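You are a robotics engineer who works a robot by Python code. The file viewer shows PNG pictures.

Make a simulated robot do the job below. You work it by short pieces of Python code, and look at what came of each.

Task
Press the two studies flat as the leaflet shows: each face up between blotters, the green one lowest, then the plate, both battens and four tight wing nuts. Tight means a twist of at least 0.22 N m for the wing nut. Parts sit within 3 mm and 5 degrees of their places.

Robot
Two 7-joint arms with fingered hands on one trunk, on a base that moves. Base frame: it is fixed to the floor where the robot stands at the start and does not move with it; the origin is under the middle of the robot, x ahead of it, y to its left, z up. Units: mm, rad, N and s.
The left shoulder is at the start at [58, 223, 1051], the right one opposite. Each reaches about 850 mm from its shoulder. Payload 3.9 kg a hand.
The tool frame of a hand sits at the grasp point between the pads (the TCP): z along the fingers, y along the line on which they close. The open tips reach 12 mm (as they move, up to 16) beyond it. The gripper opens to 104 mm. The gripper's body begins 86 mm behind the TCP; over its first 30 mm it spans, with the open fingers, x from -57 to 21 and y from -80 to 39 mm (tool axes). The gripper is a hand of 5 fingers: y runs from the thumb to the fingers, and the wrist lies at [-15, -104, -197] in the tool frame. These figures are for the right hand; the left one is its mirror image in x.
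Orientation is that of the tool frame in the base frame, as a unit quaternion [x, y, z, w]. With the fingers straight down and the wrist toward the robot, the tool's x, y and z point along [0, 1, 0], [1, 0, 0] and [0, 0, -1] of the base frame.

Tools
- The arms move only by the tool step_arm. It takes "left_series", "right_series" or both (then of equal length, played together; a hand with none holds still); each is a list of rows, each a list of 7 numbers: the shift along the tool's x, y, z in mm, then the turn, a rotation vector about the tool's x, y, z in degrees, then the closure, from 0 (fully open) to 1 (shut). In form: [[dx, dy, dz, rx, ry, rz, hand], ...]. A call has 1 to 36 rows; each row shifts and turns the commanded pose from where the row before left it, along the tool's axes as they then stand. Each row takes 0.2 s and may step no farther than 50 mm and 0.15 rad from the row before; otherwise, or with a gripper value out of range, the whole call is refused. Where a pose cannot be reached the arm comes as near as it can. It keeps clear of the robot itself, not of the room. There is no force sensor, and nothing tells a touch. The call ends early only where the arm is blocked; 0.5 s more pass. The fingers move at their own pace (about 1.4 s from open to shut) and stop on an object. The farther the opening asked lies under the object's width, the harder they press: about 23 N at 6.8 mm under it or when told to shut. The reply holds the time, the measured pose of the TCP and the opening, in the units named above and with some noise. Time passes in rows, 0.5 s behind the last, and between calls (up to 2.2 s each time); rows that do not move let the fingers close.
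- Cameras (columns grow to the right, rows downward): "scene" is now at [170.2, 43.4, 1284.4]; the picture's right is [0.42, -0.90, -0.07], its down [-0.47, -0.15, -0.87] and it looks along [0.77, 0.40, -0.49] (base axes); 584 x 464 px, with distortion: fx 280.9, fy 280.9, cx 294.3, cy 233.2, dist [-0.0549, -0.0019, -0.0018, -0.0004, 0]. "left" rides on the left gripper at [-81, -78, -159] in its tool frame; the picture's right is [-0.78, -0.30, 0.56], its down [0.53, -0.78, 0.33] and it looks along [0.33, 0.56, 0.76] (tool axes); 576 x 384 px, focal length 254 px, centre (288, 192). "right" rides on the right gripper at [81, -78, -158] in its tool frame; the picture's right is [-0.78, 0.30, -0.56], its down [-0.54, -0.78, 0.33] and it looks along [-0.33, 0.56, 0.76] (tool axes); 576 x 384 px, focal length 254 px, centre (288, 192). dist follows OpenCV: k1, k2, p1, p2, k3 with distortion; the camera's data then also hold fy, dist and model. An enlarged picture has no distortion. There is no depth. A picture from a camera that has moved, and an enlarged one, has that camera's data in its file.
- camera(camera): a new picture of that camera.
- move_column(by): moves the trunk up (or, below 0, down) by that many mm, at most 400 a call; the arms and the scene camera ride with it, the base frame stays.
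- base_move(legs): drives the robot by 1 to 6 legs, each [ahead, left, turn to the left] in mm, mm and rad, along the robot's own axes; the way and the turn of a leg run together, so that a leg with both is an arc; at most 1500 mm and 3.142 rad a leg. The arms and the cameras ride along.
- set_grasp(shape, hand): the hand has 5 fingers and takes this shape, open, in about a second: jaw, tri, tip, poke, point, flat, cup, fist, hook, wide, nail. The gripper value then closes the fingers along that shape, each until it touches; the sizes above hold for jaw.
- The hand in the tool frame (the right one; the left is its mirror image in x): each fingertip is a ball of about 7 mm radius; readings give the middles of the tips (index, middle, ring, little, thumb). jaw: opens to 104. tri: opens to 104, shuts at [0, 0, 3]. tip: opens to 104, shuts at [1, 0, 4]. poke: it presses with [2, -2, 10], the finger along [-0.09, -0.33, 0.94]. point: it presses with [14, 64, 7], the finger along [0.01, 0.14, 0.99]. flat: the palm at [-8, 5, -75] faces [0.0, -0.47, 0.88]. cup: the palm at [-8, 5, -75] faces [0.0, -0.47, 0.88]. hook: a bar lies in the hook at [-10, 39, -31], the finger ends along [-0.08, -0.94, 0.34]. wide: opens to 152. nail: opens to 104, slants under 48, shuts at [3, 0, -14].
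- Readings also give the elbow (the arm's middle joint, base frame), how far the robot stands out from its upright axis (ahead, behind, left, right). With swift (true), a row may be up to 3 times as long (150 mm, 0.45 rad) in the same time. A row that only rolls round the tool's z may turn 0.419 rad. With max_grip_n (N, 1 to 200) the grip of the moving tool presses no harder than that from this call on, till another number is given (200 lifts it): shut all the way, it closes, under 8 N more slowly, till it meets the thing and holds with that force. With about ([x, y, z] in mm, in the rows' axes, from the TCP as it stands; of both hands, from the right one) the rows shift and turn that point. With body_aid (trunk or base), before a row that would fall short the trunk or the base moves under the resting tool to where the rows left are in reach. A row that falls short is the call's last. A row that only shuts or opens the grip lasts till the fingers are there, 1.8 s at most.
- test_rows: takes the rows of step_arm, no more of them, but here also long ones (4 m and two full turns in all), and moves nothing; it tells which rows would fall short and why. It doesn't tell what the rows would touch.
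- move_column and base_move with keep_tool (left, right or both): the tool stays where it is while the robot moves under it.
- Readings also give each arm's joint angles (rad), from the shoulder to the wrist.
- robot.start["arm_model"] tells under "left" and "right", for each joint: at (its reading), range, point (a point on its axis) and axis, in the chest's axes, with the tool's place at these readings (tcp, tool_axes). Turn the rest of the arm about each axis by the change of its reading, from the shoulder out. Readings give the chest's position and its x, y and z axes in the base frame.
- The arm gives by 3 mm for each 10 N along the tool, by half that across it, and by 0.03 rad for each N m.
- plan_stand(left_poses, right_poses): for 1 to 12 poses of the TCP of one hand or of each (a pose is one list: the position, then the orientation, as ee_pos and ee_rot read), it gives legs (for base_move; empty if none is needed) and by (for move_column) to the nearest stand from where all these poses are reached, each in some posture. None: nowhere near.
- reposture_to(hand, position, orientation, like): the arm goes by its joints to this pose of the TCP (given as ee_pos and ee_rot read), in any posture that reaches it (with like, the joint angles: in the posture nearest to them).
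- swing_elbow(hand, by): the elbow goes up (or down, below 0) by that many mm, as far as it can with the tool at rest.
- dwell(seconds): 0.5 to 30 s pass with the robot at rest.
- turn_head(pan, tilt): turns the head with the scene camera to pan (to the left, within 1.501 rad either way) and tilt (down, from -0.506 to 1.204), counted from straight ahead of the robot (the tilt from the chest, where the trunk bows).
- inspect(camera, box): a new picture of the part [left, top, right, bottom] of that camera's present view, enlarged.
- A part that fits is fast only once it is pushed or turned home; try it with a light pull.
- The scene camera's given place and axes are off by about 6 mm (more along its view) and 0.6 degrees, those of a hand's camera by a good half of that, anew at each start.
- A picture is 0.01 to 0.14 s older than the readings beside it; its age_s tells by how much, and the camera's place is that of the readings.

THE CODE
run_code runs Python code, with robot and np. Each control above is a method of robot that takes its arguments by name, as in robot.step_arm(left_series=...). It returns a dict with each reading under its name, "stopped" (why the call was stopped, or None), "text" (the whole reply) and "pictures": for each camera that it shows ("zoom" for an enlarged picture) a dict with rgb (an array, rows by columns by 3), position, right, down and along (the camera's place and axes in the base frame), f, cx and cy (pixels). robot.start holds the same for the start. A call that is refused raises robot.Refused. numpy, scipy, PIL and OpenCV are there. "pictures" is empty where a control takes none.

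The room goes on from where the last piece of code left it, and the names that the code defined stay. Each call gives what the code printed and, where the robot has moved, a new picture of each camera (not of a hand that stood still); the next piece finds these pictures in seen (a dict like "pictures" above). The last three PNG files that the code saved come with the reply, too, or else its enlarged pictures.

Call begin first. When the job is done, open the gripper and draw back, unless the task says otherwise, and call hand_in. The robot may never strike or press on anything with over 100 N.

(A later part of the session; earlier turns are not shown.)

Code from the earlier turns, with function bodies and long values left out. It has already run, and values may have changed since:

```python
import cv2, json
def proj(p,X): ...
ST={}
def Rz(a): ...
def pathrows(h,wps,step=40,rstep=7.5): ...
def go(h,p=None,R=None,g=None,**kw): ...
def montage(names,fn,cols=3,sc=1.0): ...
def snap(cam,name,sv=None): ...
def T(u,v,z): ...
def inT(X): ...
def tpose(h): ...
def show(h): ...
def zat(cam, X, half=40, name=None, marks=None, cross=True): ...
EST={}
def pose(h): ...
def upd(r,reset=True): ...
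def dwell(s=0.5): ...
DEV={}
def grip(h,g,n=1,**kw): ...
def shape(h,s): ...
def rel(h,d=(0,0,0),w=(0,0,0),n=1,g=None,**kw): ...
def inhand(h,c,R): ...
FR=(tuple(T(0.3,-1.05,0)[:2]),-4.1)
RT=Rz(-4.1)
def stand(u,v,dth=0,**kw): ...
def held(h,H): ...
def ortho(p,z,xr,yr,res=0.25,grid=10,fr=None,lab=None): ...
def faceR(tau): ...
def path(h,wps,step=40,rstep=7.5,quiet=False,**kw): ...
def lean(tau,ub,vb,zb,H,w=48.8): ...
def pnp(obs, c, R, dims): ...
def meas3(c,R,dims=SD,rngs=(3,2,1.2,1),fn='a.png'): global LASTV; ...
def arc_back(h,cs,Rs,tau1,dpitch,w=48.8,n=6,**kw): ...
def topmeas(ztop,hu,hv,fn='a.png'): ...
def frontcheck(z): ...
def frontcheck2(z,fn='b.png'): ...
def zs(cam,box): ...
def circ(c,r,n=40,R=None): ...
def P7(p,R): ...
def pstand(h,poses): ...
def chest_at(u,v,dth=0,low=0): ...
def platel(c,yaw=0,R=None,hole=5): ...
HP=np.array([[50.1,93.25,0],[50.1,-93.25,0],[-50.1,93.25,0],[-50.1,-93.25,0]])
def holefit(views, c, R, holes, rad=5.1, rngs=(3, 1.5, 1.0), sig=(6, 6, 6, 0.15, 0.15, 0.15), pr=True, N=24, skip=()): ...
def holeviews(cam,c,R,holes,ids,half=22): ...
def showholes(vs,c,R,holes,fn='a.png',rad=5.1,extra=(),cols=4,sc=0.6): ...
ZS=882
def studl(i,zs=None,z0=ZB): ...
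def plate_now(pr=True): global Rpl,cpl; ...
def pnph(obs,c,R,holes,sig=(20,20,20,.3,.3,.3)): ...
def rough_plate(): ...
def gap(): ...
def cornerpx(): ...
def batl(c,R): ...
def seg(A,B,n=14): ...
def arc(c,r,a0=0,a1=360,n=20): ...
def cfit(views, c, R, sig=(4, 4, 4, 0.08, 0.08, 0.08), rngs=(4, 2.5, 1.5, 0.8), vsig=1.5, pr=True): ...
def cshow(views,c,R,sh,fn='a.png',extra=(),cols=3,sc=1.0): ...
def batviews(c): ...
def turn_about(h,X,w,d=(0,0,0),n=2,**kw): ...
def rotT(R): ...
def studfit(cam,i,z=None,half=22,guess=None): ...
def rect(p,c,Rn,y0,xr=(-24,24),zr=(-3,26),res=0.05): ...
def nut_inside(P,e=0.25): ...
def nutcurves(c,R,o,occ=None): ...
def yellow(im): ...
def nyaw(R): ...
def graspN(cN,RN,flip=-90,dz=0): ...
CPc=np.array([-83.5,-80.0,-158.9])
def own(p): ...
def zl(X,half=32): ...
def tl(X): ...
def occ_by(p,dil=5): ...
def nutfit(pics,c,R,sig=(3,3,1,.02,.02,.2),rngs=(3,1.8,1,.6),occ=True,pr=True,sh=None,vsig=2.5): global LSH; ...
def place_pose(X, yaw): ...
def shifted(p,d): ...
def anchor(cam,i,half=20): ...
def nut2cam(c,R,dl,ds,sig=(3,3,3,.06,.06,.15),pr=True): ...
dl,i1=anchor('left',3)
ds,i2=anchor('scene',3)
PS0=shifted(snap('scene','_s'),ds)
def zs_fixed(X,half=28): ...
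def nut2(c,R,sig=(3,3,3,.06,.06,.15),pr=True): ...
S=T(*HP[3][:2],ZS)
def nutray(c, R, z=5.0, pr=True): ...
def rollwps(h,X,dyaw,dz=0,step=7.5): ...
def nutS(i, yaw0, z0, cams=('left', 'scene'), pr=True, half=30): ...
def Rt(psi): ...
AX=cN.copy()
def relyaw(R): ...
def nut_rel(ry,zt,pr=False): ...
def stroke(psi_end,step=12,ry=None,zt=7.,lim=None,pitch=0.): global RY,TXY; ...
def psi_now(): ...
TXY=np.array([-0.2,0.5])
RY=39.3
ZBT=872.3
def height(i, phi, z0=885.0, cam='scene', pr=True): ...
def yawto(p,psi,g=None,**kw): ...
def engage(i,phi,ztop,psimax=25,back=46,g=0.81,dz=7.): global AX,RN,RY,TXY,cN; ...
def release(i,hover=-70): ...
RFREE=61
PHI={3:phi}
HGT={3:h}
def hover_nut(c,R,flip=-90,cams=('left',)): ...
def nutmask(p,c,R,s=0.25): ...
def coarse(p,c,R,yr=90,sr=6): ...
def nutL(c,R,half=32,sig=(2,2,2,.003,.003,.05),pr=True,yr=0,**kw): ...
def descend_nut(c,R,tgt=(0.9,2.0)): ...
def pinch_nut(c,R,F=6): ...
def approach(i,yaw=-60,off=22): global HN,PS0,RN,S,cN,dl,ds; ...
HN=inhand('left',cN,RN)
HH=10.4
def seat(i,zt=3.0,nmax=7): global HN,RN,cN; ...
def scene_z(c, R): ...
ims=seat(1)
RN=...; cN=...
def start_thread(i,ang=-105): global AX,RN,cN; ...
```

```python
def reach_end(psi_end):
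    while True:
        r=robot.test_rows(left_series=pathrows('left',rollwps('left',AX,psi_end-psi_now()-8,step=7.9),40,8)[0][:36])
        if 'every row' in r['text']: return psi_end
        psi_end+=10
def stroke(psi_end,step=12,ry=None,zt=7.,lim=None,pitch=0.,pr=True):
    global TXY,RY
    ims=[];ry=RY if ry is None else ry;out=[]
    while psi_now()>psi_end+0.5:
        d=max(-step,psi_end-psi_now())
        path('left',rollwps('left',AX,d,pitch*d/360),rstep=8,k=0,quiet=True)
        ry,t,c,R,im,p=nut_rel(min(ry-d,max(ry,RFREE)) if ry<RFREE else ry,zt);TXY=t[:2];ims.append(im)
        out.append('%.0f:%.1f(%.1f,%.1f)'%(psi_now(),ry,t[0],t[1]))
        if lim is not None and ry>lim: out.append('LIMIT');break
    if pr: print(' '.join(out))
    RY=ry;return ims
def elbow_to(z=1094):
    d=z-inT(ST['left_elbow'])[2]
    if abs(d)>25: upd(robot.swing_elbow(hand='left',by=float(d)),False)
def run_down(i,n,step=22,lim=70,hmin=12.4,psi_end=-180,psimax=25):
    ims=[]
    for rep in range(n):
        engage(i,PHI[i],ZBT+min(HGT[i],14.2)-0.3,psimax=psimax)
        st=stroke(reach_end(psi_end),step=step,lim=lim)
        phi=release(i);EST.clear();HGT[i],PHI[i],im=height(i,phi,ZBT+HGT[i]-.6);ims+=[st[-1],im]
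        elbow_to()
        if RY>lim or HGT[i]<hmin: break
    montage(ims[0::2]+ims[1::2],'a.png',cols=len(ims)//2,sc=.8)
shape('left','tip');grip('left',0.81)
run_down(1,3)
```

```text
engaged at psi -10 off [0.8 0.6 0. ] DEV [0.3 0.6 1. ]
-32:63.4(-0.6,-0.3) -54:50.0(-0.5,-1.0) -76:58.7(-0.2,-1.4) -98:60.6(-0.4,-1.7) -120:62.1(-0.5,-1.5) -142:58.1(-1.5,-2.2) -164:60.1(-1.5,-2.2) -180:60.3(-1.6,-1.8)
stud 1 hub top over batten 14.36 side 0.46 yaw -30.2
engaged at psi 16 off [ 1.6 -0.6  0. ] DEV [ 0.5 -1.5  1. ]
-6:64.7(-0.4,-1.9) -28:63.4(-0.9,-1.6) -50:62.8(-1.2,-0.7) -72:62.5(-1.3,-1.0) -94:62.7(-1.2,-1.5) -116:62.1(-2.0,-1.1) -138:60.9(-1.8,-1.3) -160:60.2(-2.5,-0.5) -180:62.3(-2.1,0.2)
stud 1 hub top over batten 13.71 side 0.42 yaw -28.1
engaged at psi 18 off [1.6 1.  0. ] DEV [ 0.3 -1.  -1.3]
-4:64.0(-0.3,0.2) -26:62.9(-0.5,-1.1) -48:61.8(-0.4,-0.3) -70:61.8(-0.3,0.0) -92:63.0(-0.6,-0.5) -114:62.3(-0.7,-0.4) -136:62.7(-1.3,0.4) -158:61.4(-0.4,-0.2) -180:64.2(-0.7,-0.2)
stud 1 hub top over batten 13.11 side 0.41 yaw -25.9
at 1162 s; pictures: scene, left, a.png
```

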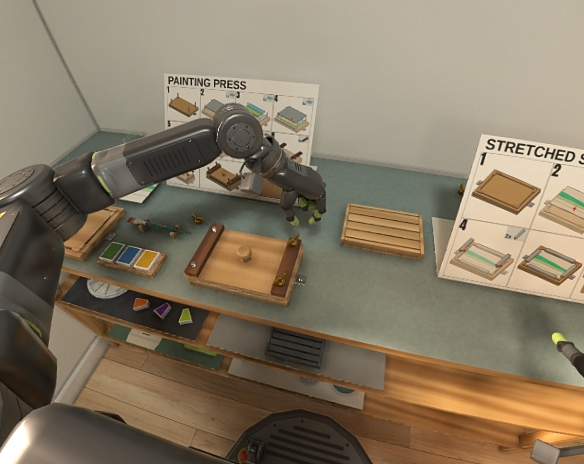

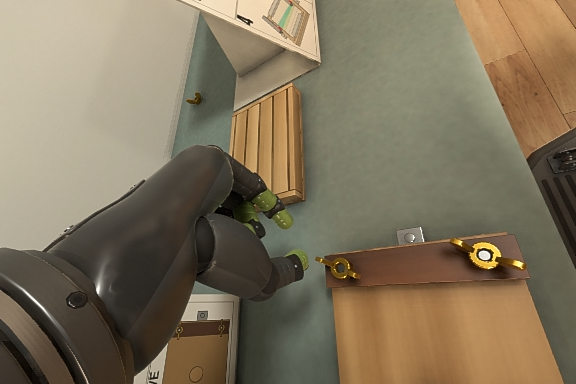

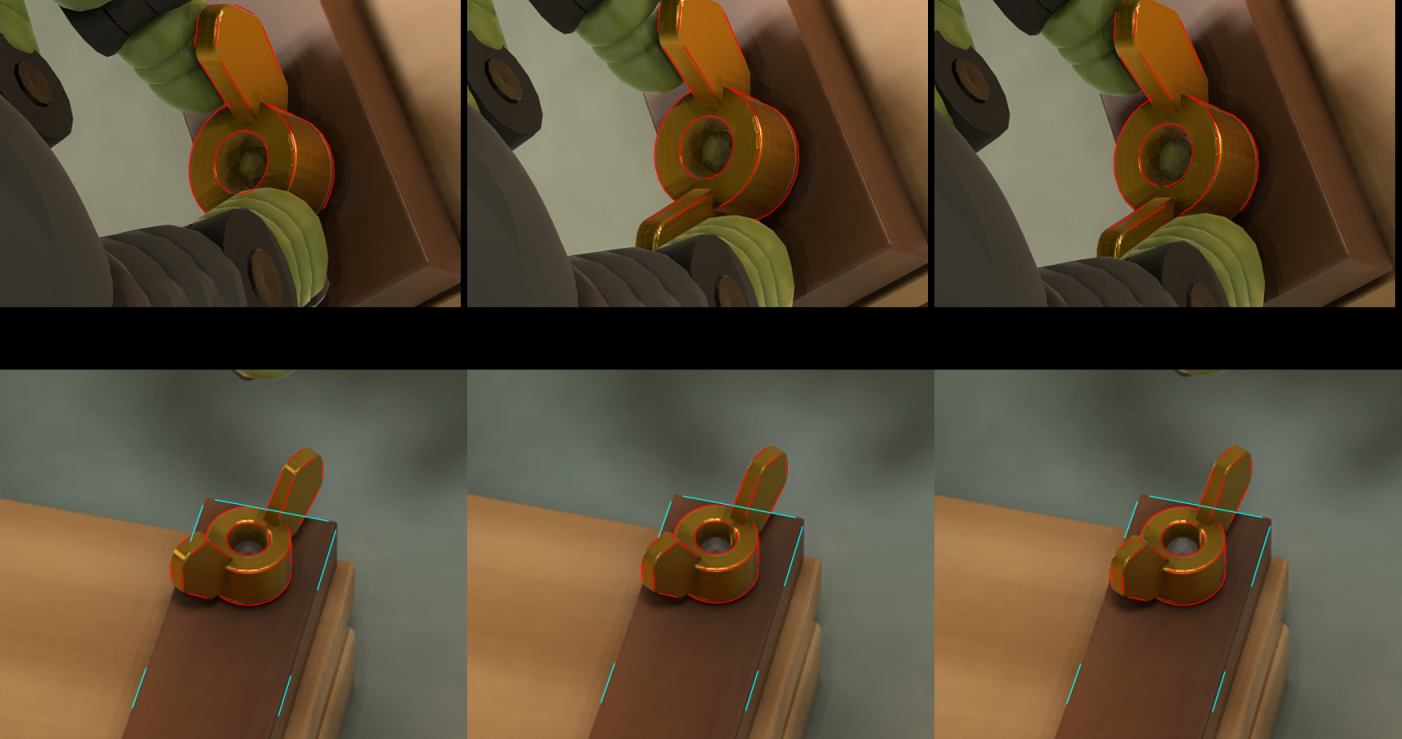

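```python
yawto(T(70,-100,960),-60)
shape('left','tri');grip('left',0.69)
stand(-412,0,0)
upd(robot.turn_head(pan=0.3,tilt=0.8),False)
go('left',T(130,150,930),Rt(-45),step=25)
X=T(118,187,829)
a=zl(X,80);b=zat('scene',X,80)
montage([ortho(a,829,(30,200),(110,280),.35,10,FR),ortho(b,829,(30,200),(110,280),.35,10,FR)],'a.png',cols=2)
```

```text
base [711.6, 635.5, -0.072] chest [697.1, 633.9, 1150.3]
T stand [-407.3    9.5    0. ]
left T [128.8 151.3 929. ] x [ 0.71   0.705 -0.003] y [ 0.705 -0.71  -0.003] z [-0.004 -0.    -1.   ] open 30.8 q [ 1.4   0.8  -1.32  1.69  1.38 -1.03  0.08] elb [-144.  452. 1096.]
at 1170 s; pictures: scene, right, left, a.png
```

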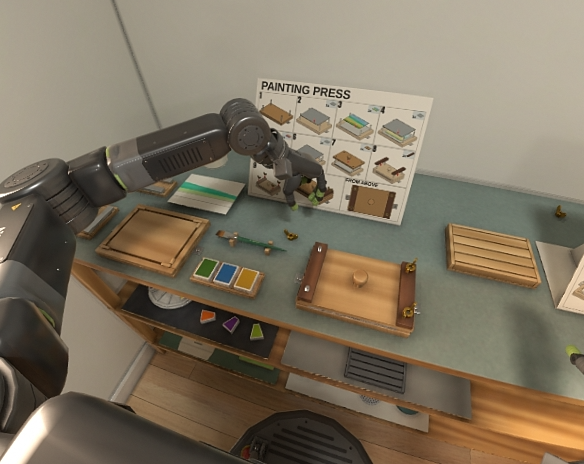

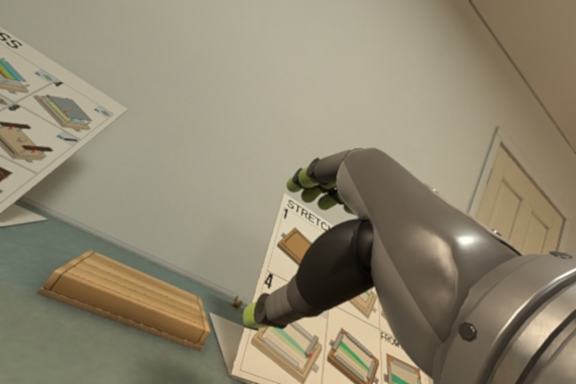

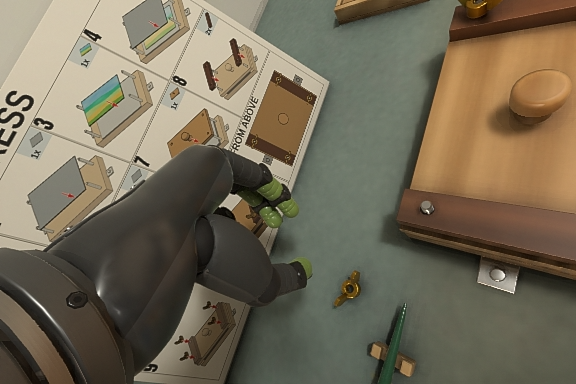

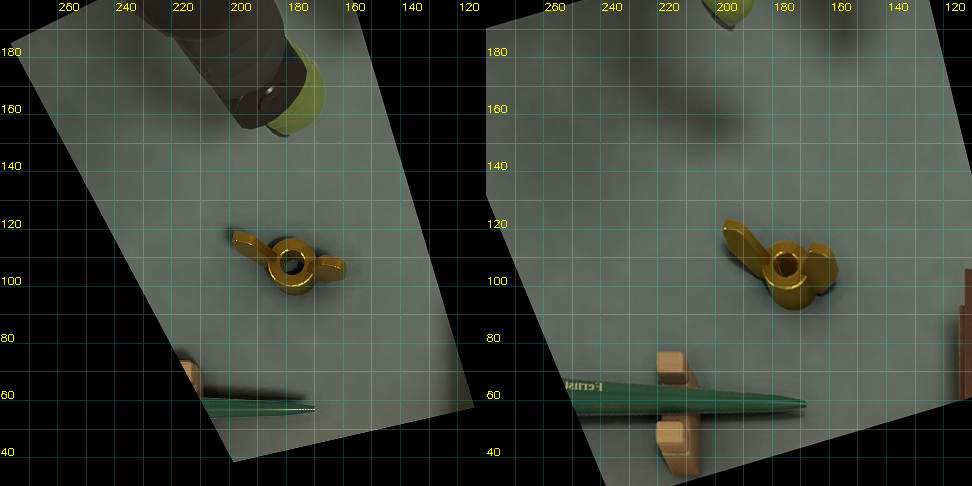

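```python
cN,RN,im=nutL(T(108,177,827.5),RT@Rz(73),half=36,sig=(2,2,.5,.003,.003,.1),yr=20)
p,Rg=graspN(cN,RN,-90,dz=45);yawto(p,nyaw(RN)-90,0.74)
cN,RN,im=nutL(cN,RN,half=40,sig=(2,2,.5,.003,.003,.1))
go('left',cN-Rg@np.array([.9,2,20]),Rg,step=10,k=0)
montage([im,zl(cN+RT@np.array([-25,0,0]),60)['rgb'],zat('scene',cN,70)['rgb']],'a.png')
```

```text
nut T [108.65 178.13 827.86] in tool [  4.98 -32.96 101.23] axis(tool) [-0.004 -0.002 -1.   ] rel yaw 30.5
nut T [108.77 177.27 827.98] in tool [-0.8   1.63 44.88] axis(tool) [-0.     0.002 -1.   ] rel yaw -0.5
left T [106.6 176.9 848. ] x [0.255 0.967 0.   ] y [ 0.967 -0.255  0.   ] z [-0. -0. -1.] open 27.3 q [ 1.24  0.85 -1.4   1.88  0.79 -1.08  0.9 ] elb [-165.  465. 1063.]
at 1172 s; pictures: scene, left, a.png
```

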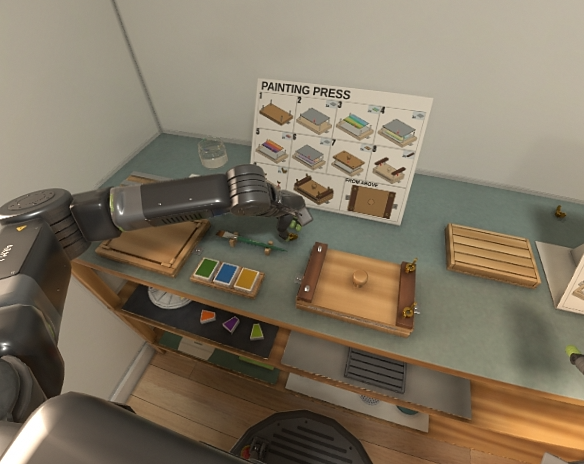

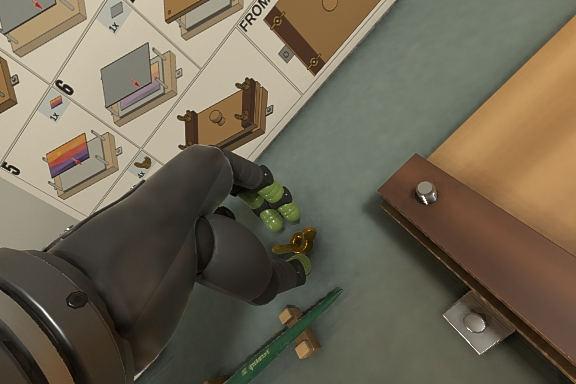

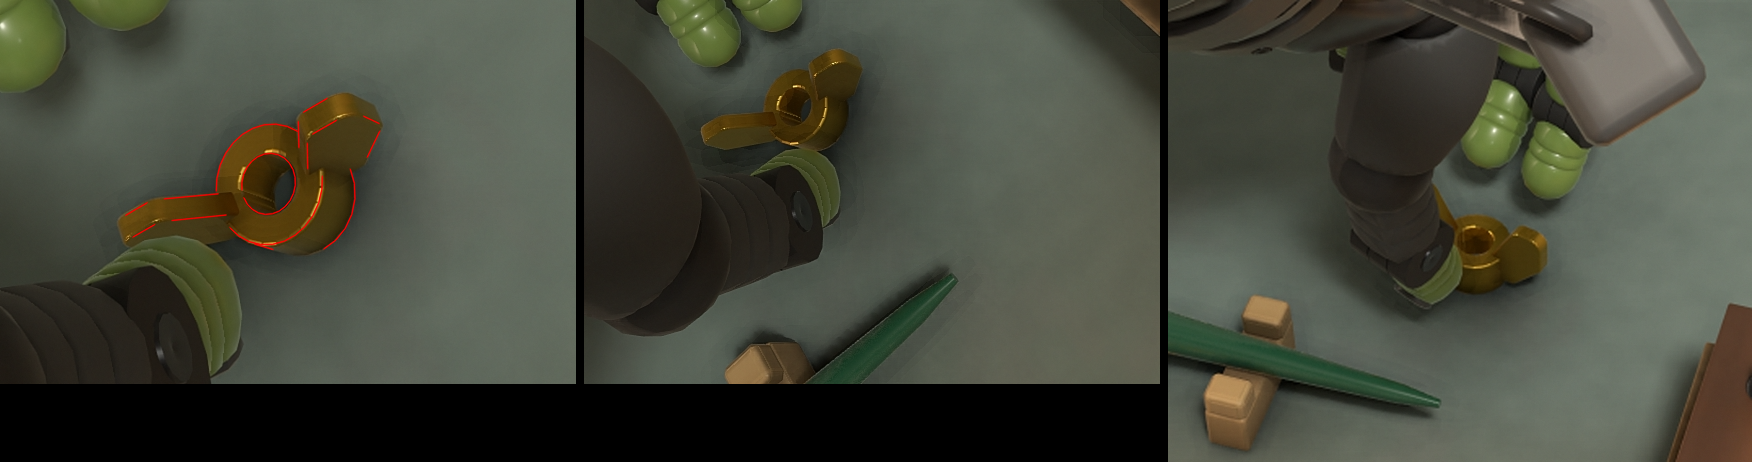

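```python
cN,RN,i1=descend_nut(cN,RN);s1=zat('scene',cN,35)['rgb']
cN,RN,i2=pinch_nut(cN,RN)
dwell(1.5);cN,RN,i3=nutL(cN,RN,sig=(2,2,.5,.05,.05,.1))
montage([i1,i2,i3,zat('scene',cN,35)['rgb']],'a.png',cols=2)
```

```text
nut T [108.03 179.78 827.77] in tool [ 3.13  0.63 16.21] axis(tool) [-0.     0.002 -1.   ] rel yaw -11.1
nut T [107.87 179.25 827.67] in tool [0.34 1.98 6.09] axis(tool) [ 0.001  0.002 -1.   ] rel yaw -0.1
nut T [107.62 178.73 827.24] in tool [0.33 1.89 5.53] axis(tool) [ 0.002  0.003 -1.   ] rel yaw 0.0
nut T [107.58 178.66 827.06] in tool [0.26 1.88 4.8 ] axis(tool) [ 0.003  0.003 -1.   ] rel yaw -0.1
nut T [107.51 178.66 826.37] in tool [0.24 1.81 4.6 ] axis(tool) [ 0.004  0.003 -1.   ] rel yaw -0.2
lag 1.3 [105.7 178.9 831. ] [ 2.  -1.1  1.9]
nut T [107.72 178.75 827.49] in tool [0.38 1.99 4.18] axis(tool) [ 0.005  0.004 -1.   ] rel yaw -0.3
nut T [107.84 178.53 827.82] in tool [0.2  2.16 3.85] axis(tool) [ 0.014  0.146 -0.989] rel yaw -7.5
9.4 [[-7.9, 9.5, 4.0], [8.7, 11.9, 4.1], [0.3, -14.1, 3.1]]
nut T [107.07 178.1  843.74] in tool [-0.42  1.53  3.93] axis(tool) [ 0.076  0.196 -0.978] rel yaw -6.5
nut T [106.94 178.03 843.69] in tool [-0.52  1.42  3.98] axis(tool) [ 0.077  0.158 -0.984] rel yaw -7.8
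at 1180 s; pictures: scene, left, a.png
```

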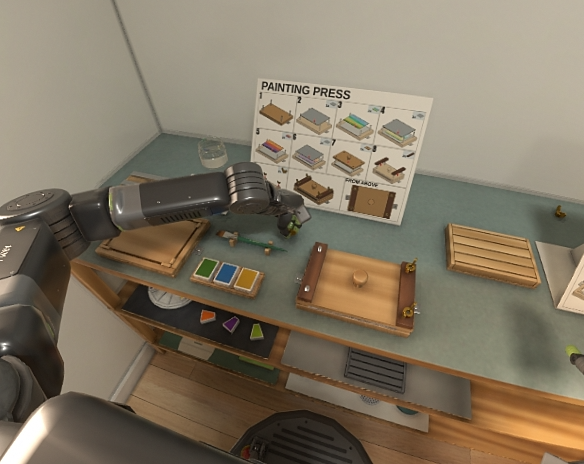

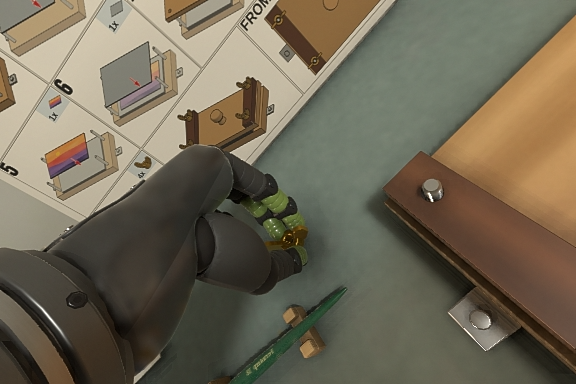

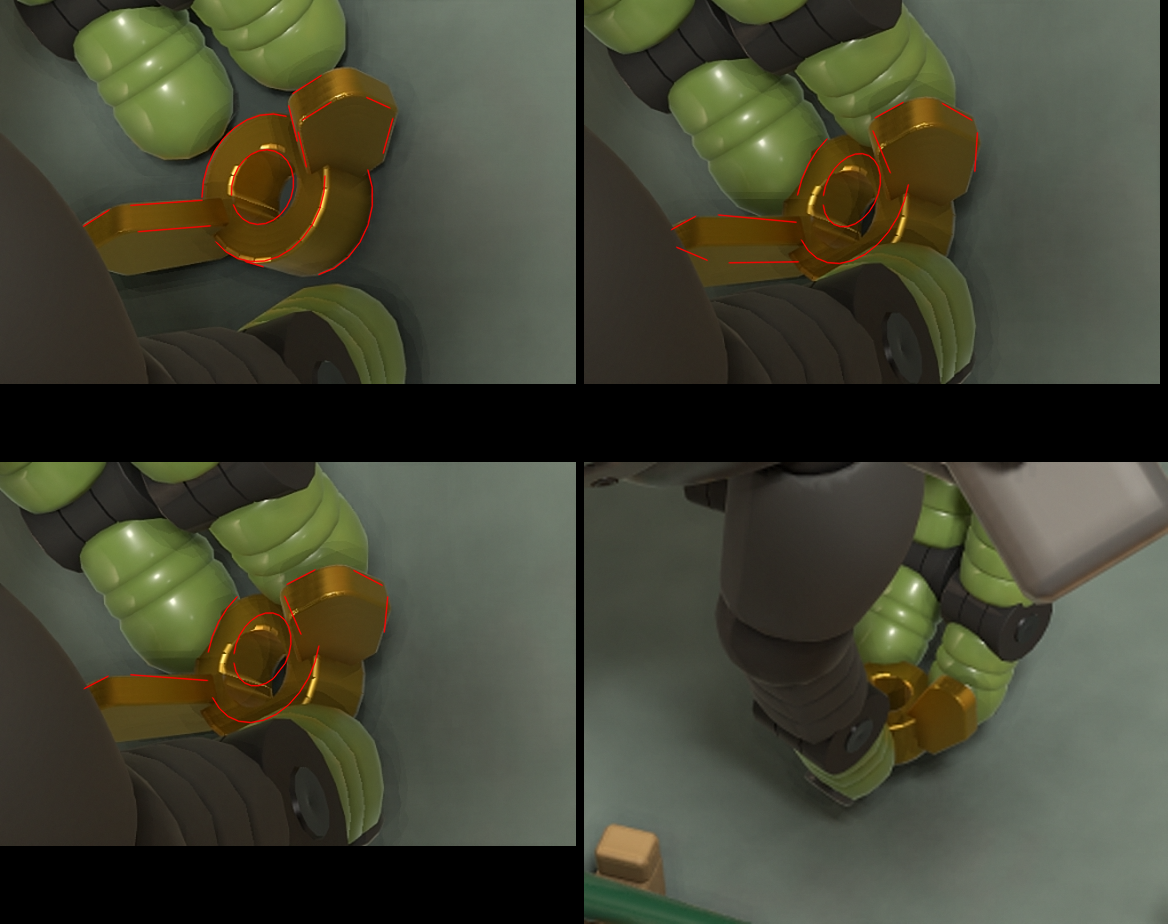

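```python
def edgescore(p,c,R):
    im=np.log(cv2.GaussianBlur(p['rgb'].astype(np.float32),(0,0),1.0)+25);f=occ_by(p,4);tot=0
    for L,D in nutcurves(c,R,p['position'],lambda X,o:f(X)):
        X=L@R.T+c;uv=proj(p,X);t=proj(p,X+0.2*D@R.T)-uv;t/=np.linalg.norm(t,axis=1)[:,None];n=np.stack([-t[:,1],t[:,0]],1)
        A=(uv+2*n).astype(np.float32)[None];B=(uv-2*n).astype(np.float32)[None]
        d=np.linalg.norm(cv2.remap(im,A[...,0],A[...,1],cv2.INTER_LINEAR)-cv2.remap(im,B[...,0],B[...,1],cv2.INTER_LINEAR),axis=2)[0];tot+=np.minimum(d,.35).sum()
    return tot
def nutM(c,R,sig=(2,2,.3,.06,.06,.1),pr=True):
    p=zl(c,32);up=RT@Rz(nyaw(R));c2,R2=coarse(p,c,up,15,4);best=None;Rh=pose('left')[1]
    for c0,R0_ in[(c,R),(c2,R2),(c2+Rh@np.array([0,-1.,0]),R2),(c2+Rh@np.array([1.,0,0]),R2)]:
        for rep in range(2): c0,R0_,ims=nutfit([(p,0)],c0,R0_,sig=sig,pr=False,rngs=(2,1.2,.8,.5) if rep else (3,1.8,1,.6))
        s=edgescore(p,c0,R0_)
        if best is None or s>best[0]: best=(s,c0,R0_,ims[0])
    s,c,R,im=best
    if pr: print('score %.1f'%s,'in tool',tl(c).round(2),'axis(tool)',(Rh.T@R[:,2]).round(3),'rel yaw %.1f'%relyaw(R))
    return c,R,im
cN,RN,i1=nutM(cN,RN)
montage([i1],'a.png',cols=1)
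```

```text
score 22.6 in tool [ 1.31 -0.14  3.95] axis(tool) [ 0.04   0.021 -0.999] rel yaw -6.4
at 1180 s; pictures: a.png
```

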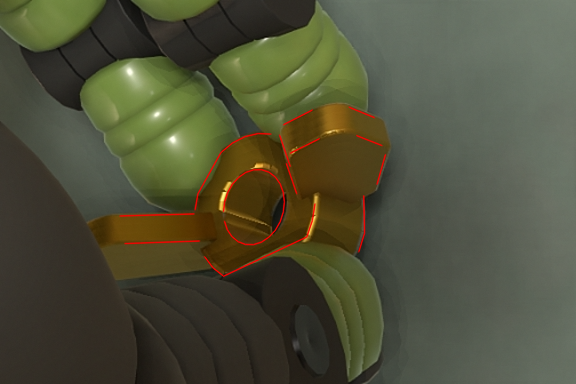

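```python
def approach(i,yaw=-60,off=22):
    global cN,RN,HN,dl,ds,PS0,S
    cN,RN=held('left',HN);cN,RN,im=nutM(cN,RN);HN=inhand('left',cN,RN)
    S=T(*HP[i][:2],ZS)
    p,Rh=place_pose(S+RT@np.array([off,0,11+5]),yaw)
    go('left',p+[0,0,25],Rh,step=20,quiet=True,k=0);go('left',p,Rh,step=8,k=0)
    cN,RN=held('left',HN);cN,RN,im=nutM(cN,RN)
    dl,i1=anchor('left',i);ds,i2=anchor('scene',i);print('dl',RT.T@dl,'ds',RT.T@ds)
    PS0=shifted(snap('scene','_s'),ds)
    cN,RN,ims=nut2(cN+dl,RN)
    montage([i1,i2]+ims,'a.png',cols=2)
HN=inhand('left',cN,RN)
go('left',T(107,172,900),None,step=15,quiet=True)
yawto(T(85,130,935),-60)
stand(-412,-28,0)
upd(robot.turn_head(pan=0.25,tilt=0.8),False)
approach(0)
```

```text
base [701.9, 596.4, -0.072] chest [689.5, 596.1, 1150.5]
T stand [-414.2  -30.2    0. ]
score 24.3 in tool [ 1.24 -0.18  3.86] axis(tool) [ 0.039  0.027 -0.999] rel yaw -6.6
left T [ 70.9  92.5 901.8] x [0.865 0.5   0.039] y [ 0.499 -0.866  0.027] z [ 0.047 -0.004 -0.999] open 8.4 q [ 1.33  0.86 -1.34  1.84  1.42 -0.96 -0.11] elb [-166.  424. 1088.]
score 24.7 in tool [ 1.06 -0.27  3.7 ] axis(tool) [ 0.043  0.021 -0.999] rel yaw -6.6
dl [-0.342  0.253 -0.   ] ds [-0.383  1.924  0.   ]
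top [ 71.64  93.4  897.86] bottom [ 71.58  93.26 887.46] axis [0.006 0.013 1.   ] yaw 23.6 in tool [ 1.07 -0.15  3.99] tcp [ 70.9  92.5 901.8] DEV [-0.5  0.4 -1.4]
at 1188 s; pictures: scene, right, left, a.png
```

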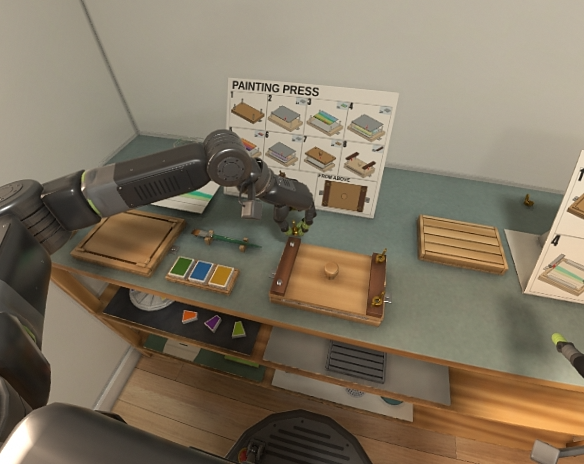

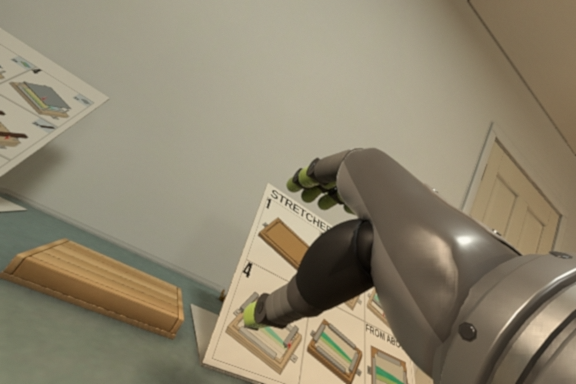

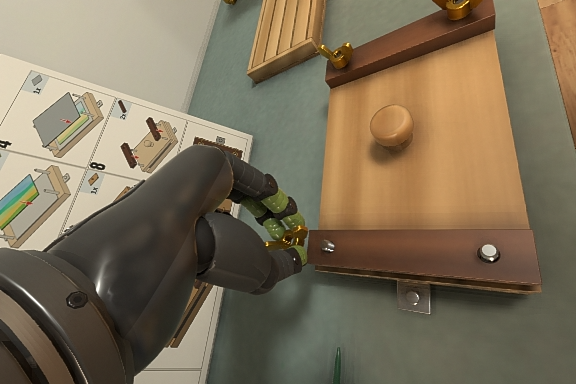

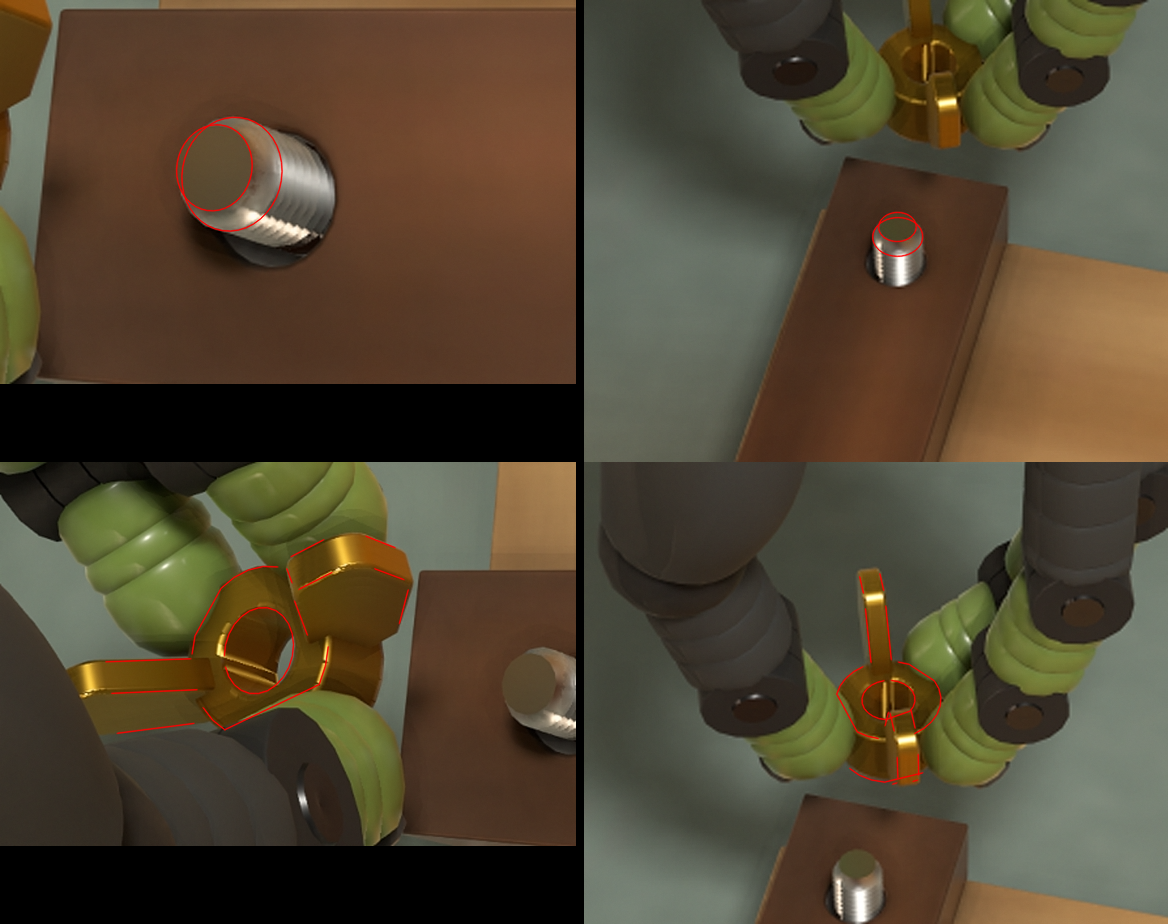

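```python
def lower_nut(ims,steps=(-2.5,-1.5,-1.5,-1.5,-1.0,-1.0)):
    global cN,RN
    last=None
    for dz in steps:
        rel('left',(0,0,dz),n=2,k=0);Y,R1,im=scene_z(cN+[0,0,dz*.7],RN);cN=Y;RN=R1
        print('scene top',inT(Y).round(2),'axis',(RT.T@R1[:,2]).round(3),'tcp',tpose('left')[0].round(1),DEV['left'][0].round(1));ims.append(im)
        if last is not None and last-Y[2]<0.35: break
        last=Y[2]
    montage(ims[:2]+ims[-4:],'a.png',cols=3)
ims=seat(0,zt=3.8);lower_nut(ims)
```

```text
move [-21.41  -0.03  -5.55]
top [ 51.74  93.29 893.12] bottom [ 52.13  93.47 882.72] axis [-0.038 -0.018  0.999] yaw 24.3 in tool [2.31 0.65 4.75] tcp [ 49.5  92.5 897.8] DEV [2.2 0.2 0. ]
scene top [ 50.05  93.41 891.23] axis [-0.018 -0.004  1.   ] tcp [ 47.9  92.3 895.3] [-0.   0.6 -0.3]
scene top [ 50.08  93.31 889.88] axis [-0.031 -0.012  0.999] tcp [ 47.9  92.3 893.8] [1.4 0.2 0.5]
scene top [ 50.14  93.12 888.75] axis [-0.024 -0.007  1.   ] tcp [ 47.9  92.3 892.3] [ 1.7 -0.1 -0.1]
scene top [ 50.17  93.02 887.94] axis [-0.018 -0.01   1.   ] tcp [ 47.9  92.3 890.8] [1.7 0.1 0.3]
scene top [ 50.06  93.37 886.99] axis [-0.008 -0.003  1.   ] tcp [ 47.9  92.3 889.8] [1.3 0.5 0.9]
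scene top [ 50.1   93.25 887.16] axis [-0.007 -0.002  1.   ] tcp [ 47.9  92.3 888.8] [1.6 0.4 1.7]
at 1194 s; pictures: scene, left, a.png
```

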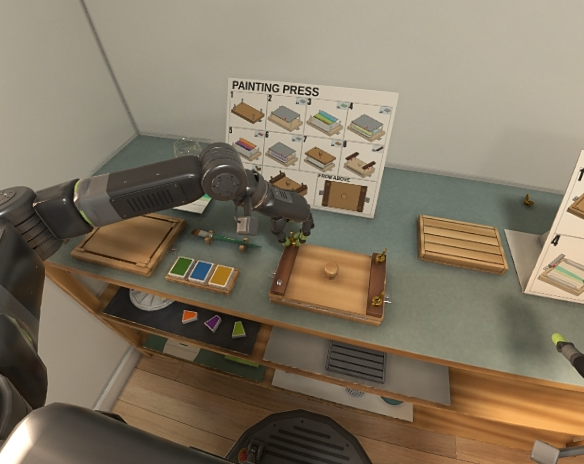

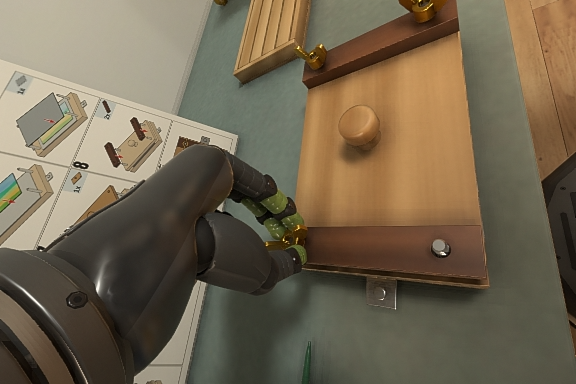

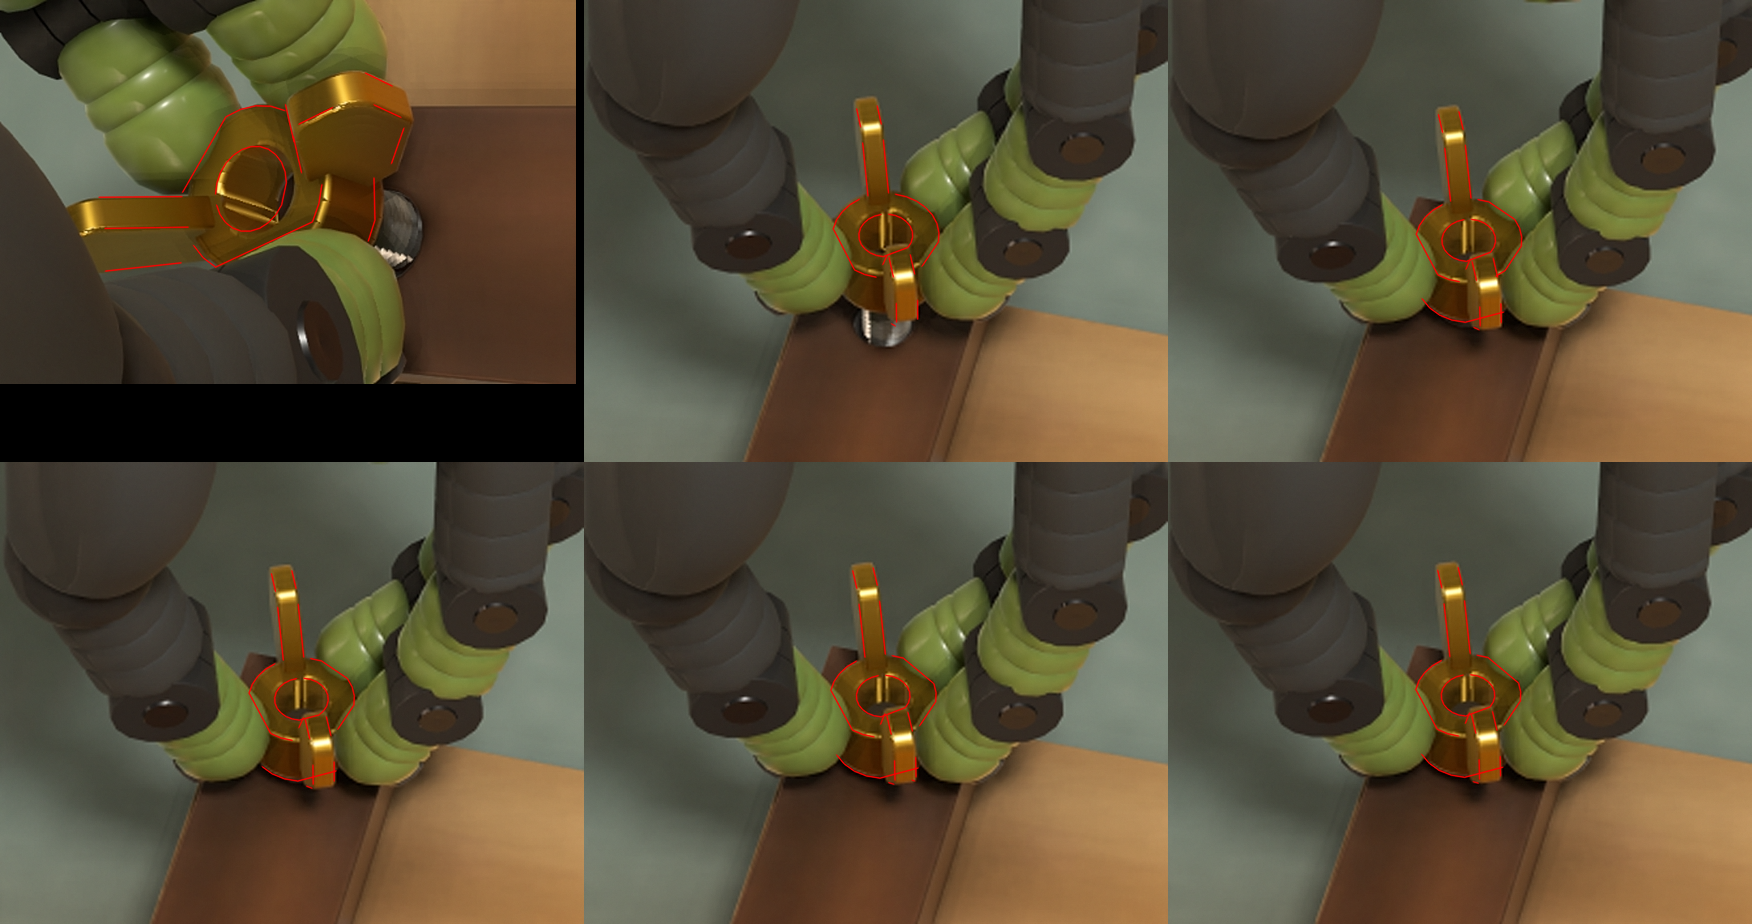

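```python
start_thread(0)
```

```text
every row is in reach
left fingertips at the last pose, as now bent (base frame): [[1162.0, 692.0, 885.0], [1163.0, 676.
stud 0 hub top over batten 14.19 side 0.42 yaw -63.6
left T [ 70.1  76.3 935. ] x [0.94  0.342 0.   ] y [ 0.342 -0.94  -0.   ] z [ 0.  0. -1.] open 27.9 q [ 1.6   0.79 -1.57  1.74  1.75 -0.93 -0.35] elb [-140.  412. 1139.]
at 1203 s; pictures: scene, left, a.png
```

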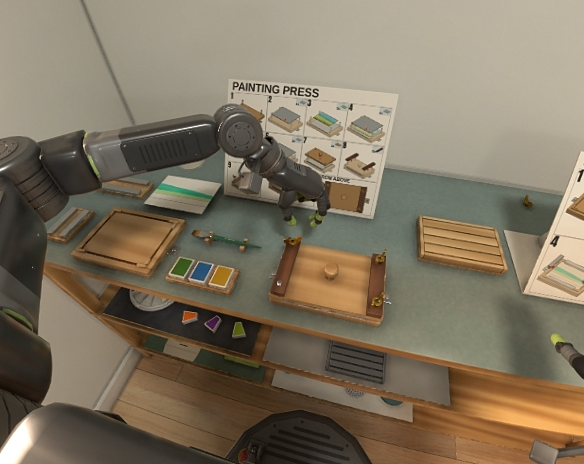

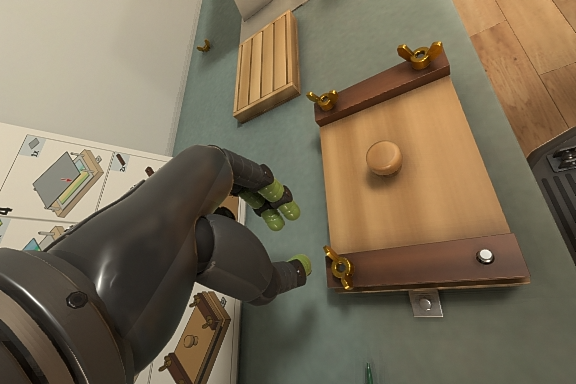

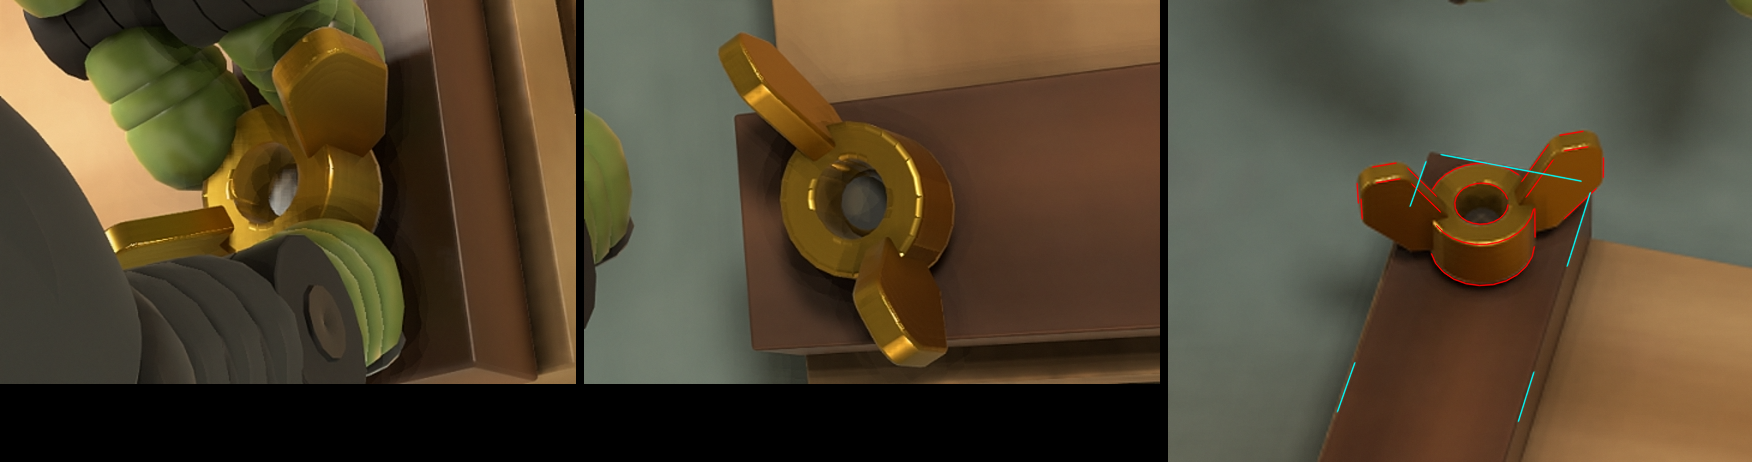

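```python
shape('left','tip');grip('left',0.81)
run_down(0,3,hmin=12.0)
```

```text
engaged at psi -18 off [-1.8 -1.3 -0. ] DEV [ 2.  -0.2  1.2]
-40:63.3(-0.7,1.1) -62:63.4(0.2,-1.9) -84:63.0(-0.5,-2.4) -106:63.4(-0.3,-3.1) -128:62.2(-0.7,-2.4) -150:60.5(-1.9,-2.5) -172:56.0(-2.2,-2.1) -180:57.6(-2.2,-1.9)
stud 0 hub top over batten 13.62 side 0.43 yaw -32.1
engaged at psi 19 off [-2.5 -1.5 -0. ] DEV [ 0.6 -1.2 -0.5]
-3:61.7(-1.3,-1.1) -25:64.9(-1.7,-2.0) -47:74.7(-3.1,-2.2) LIMIT
stud 0 hub top over batten 13.44 side 0.33 yaw -78.7
at 1236 s; pictures: scene, left, a.png
```

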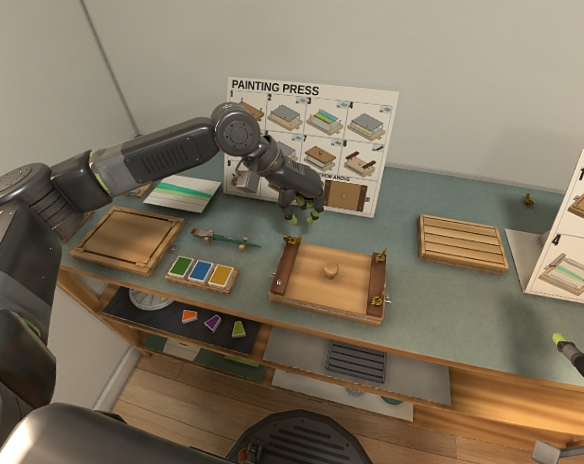

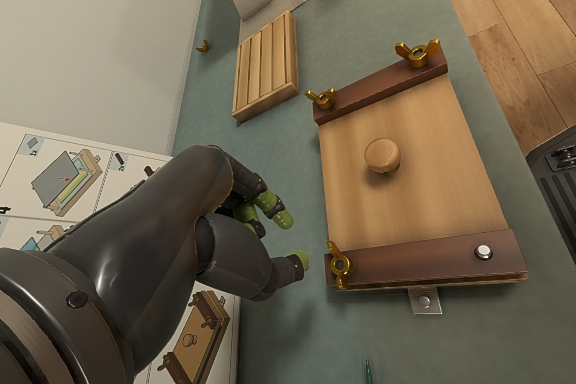

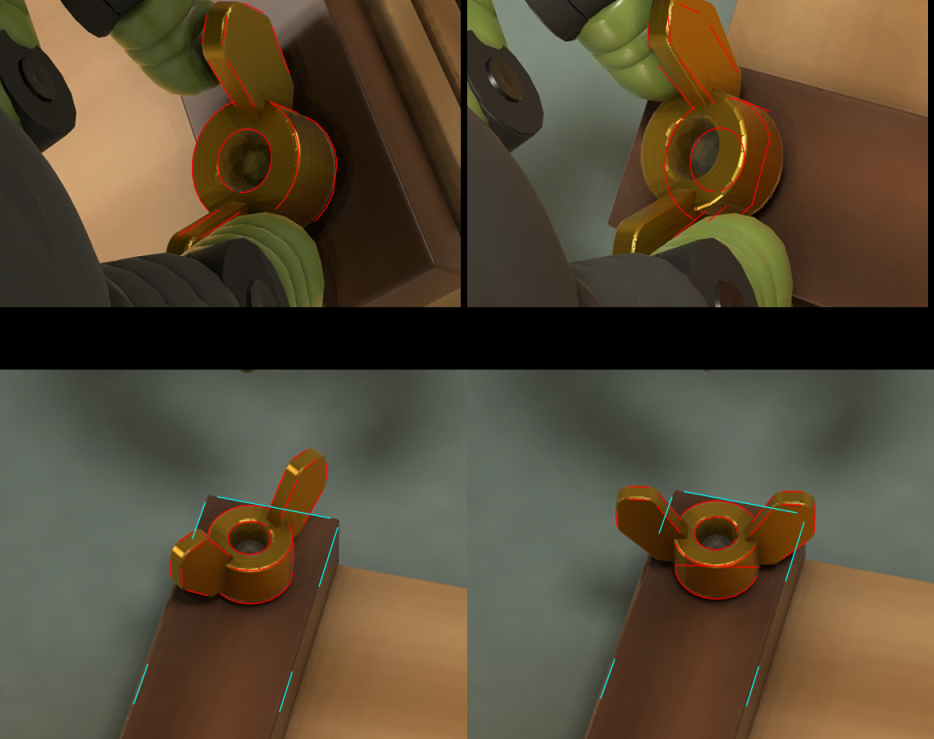

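```python
def nut_rel(ry,zt,pr=False):
    P,Rh=pose('left');c=P+Rh@np.array([TXY[0],TXY[1],zt]);R=RT@Rz(nyaw(Rh)+ry)
    p=zl(P+Rh@np.array([0,0,3.]),30);best=None
    c2,R2=coarse(p,c,R,15,4)
    for c0,R0_ in[(c,R),(c2,R2)]:
        c0,R0_,ims=nutfit([(p,0)],c0,R0_,sig=(1.5,1.5,.2,.008,.008,.12),pr=False,rngs=(2.2,1.4,.9,.5))
        s=edgescore(p,c0,R0_)
        if best is None or s>best[0]: best=(s,c0,R0_,ims[0])
    s,c,R,im=best
    return relyaw(R),tl(c),c,R,im,p
_engage0=engage
def engage(i,phi,ztop,psimax=25,back=46,g=0.81,dz=7.):
    global AX,TXY,RY,cN,RN
    psi=phi+back
    while psi>psimax: psi-=180
    while psi+180<=psimax: psi+=180
    c=T(*HP[i][:2],ztop)
    yawto(c+[0,0,35],psi,g)
    cN,RN,im=nutL(c,RT@Rz(psi-back),sig=(2,2,.2,.008,.008,.1),pr=False,yr=9)
    off=RT.T@(cN-c)
    psi=nyaw(RN)+back;psi+=180*np.round((psi_now()-psi)/180)
    go('left',cN+[0,0,dz]+Rt(psi)@np.array([0.3,0.3,0]),Rt(psi),step=8,k=0,quiet=True)
    AX=pose('left')[0]+Rt(psi)@np.array([-.5,-0.8,0]);TXY=np.array([-.3,-.3]);RY=90-back
    print('engaged at psi %.0f'%psi,'off',off.round(1),'DEV',DEV['left'][0].round(1));return im
run_down(0,2,hmin=12.0)
```

```text
engaged at psi -33 off [ 1.9 -1.9  0.1] DEV [-0.   0.1  0.6]
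-55:64.5(-0.6,-2.9) -77:63.3(-0.5,-2.3) -99:61.7(-0.3,-2.7) -121:59.1(-1.1,-2.1) -143:55.9(-2.1,-1.5) -165:55.1(-2.2,-1.7) -180:54.8(-2.8,-0.7)
stud 0 hub top over batten 13.00 side 0.40 yaw -34.5
engaged at psi 12 off [2.1 0.2 0.1] DEV [ 0.   0.9 -2.3]
-10:64.9(0.6,-0.6) -32:62.3(0.6,-0.5) -54:53.5(-0.3,-0.3) -76:53.1(-1.6,-1.0) -98:53.2(-1.8,0.3) -120:54.9(-1.6,1.8) -142:57.9(-1.9,1.2) -164:56.7(-1.7,2.1) -180:57.7(-1.1,2.1)
stud 0 hub top over batten 12.33 side 0.40 yaw -30.7
at 1275 s; pictures: scene, left, a.png
```

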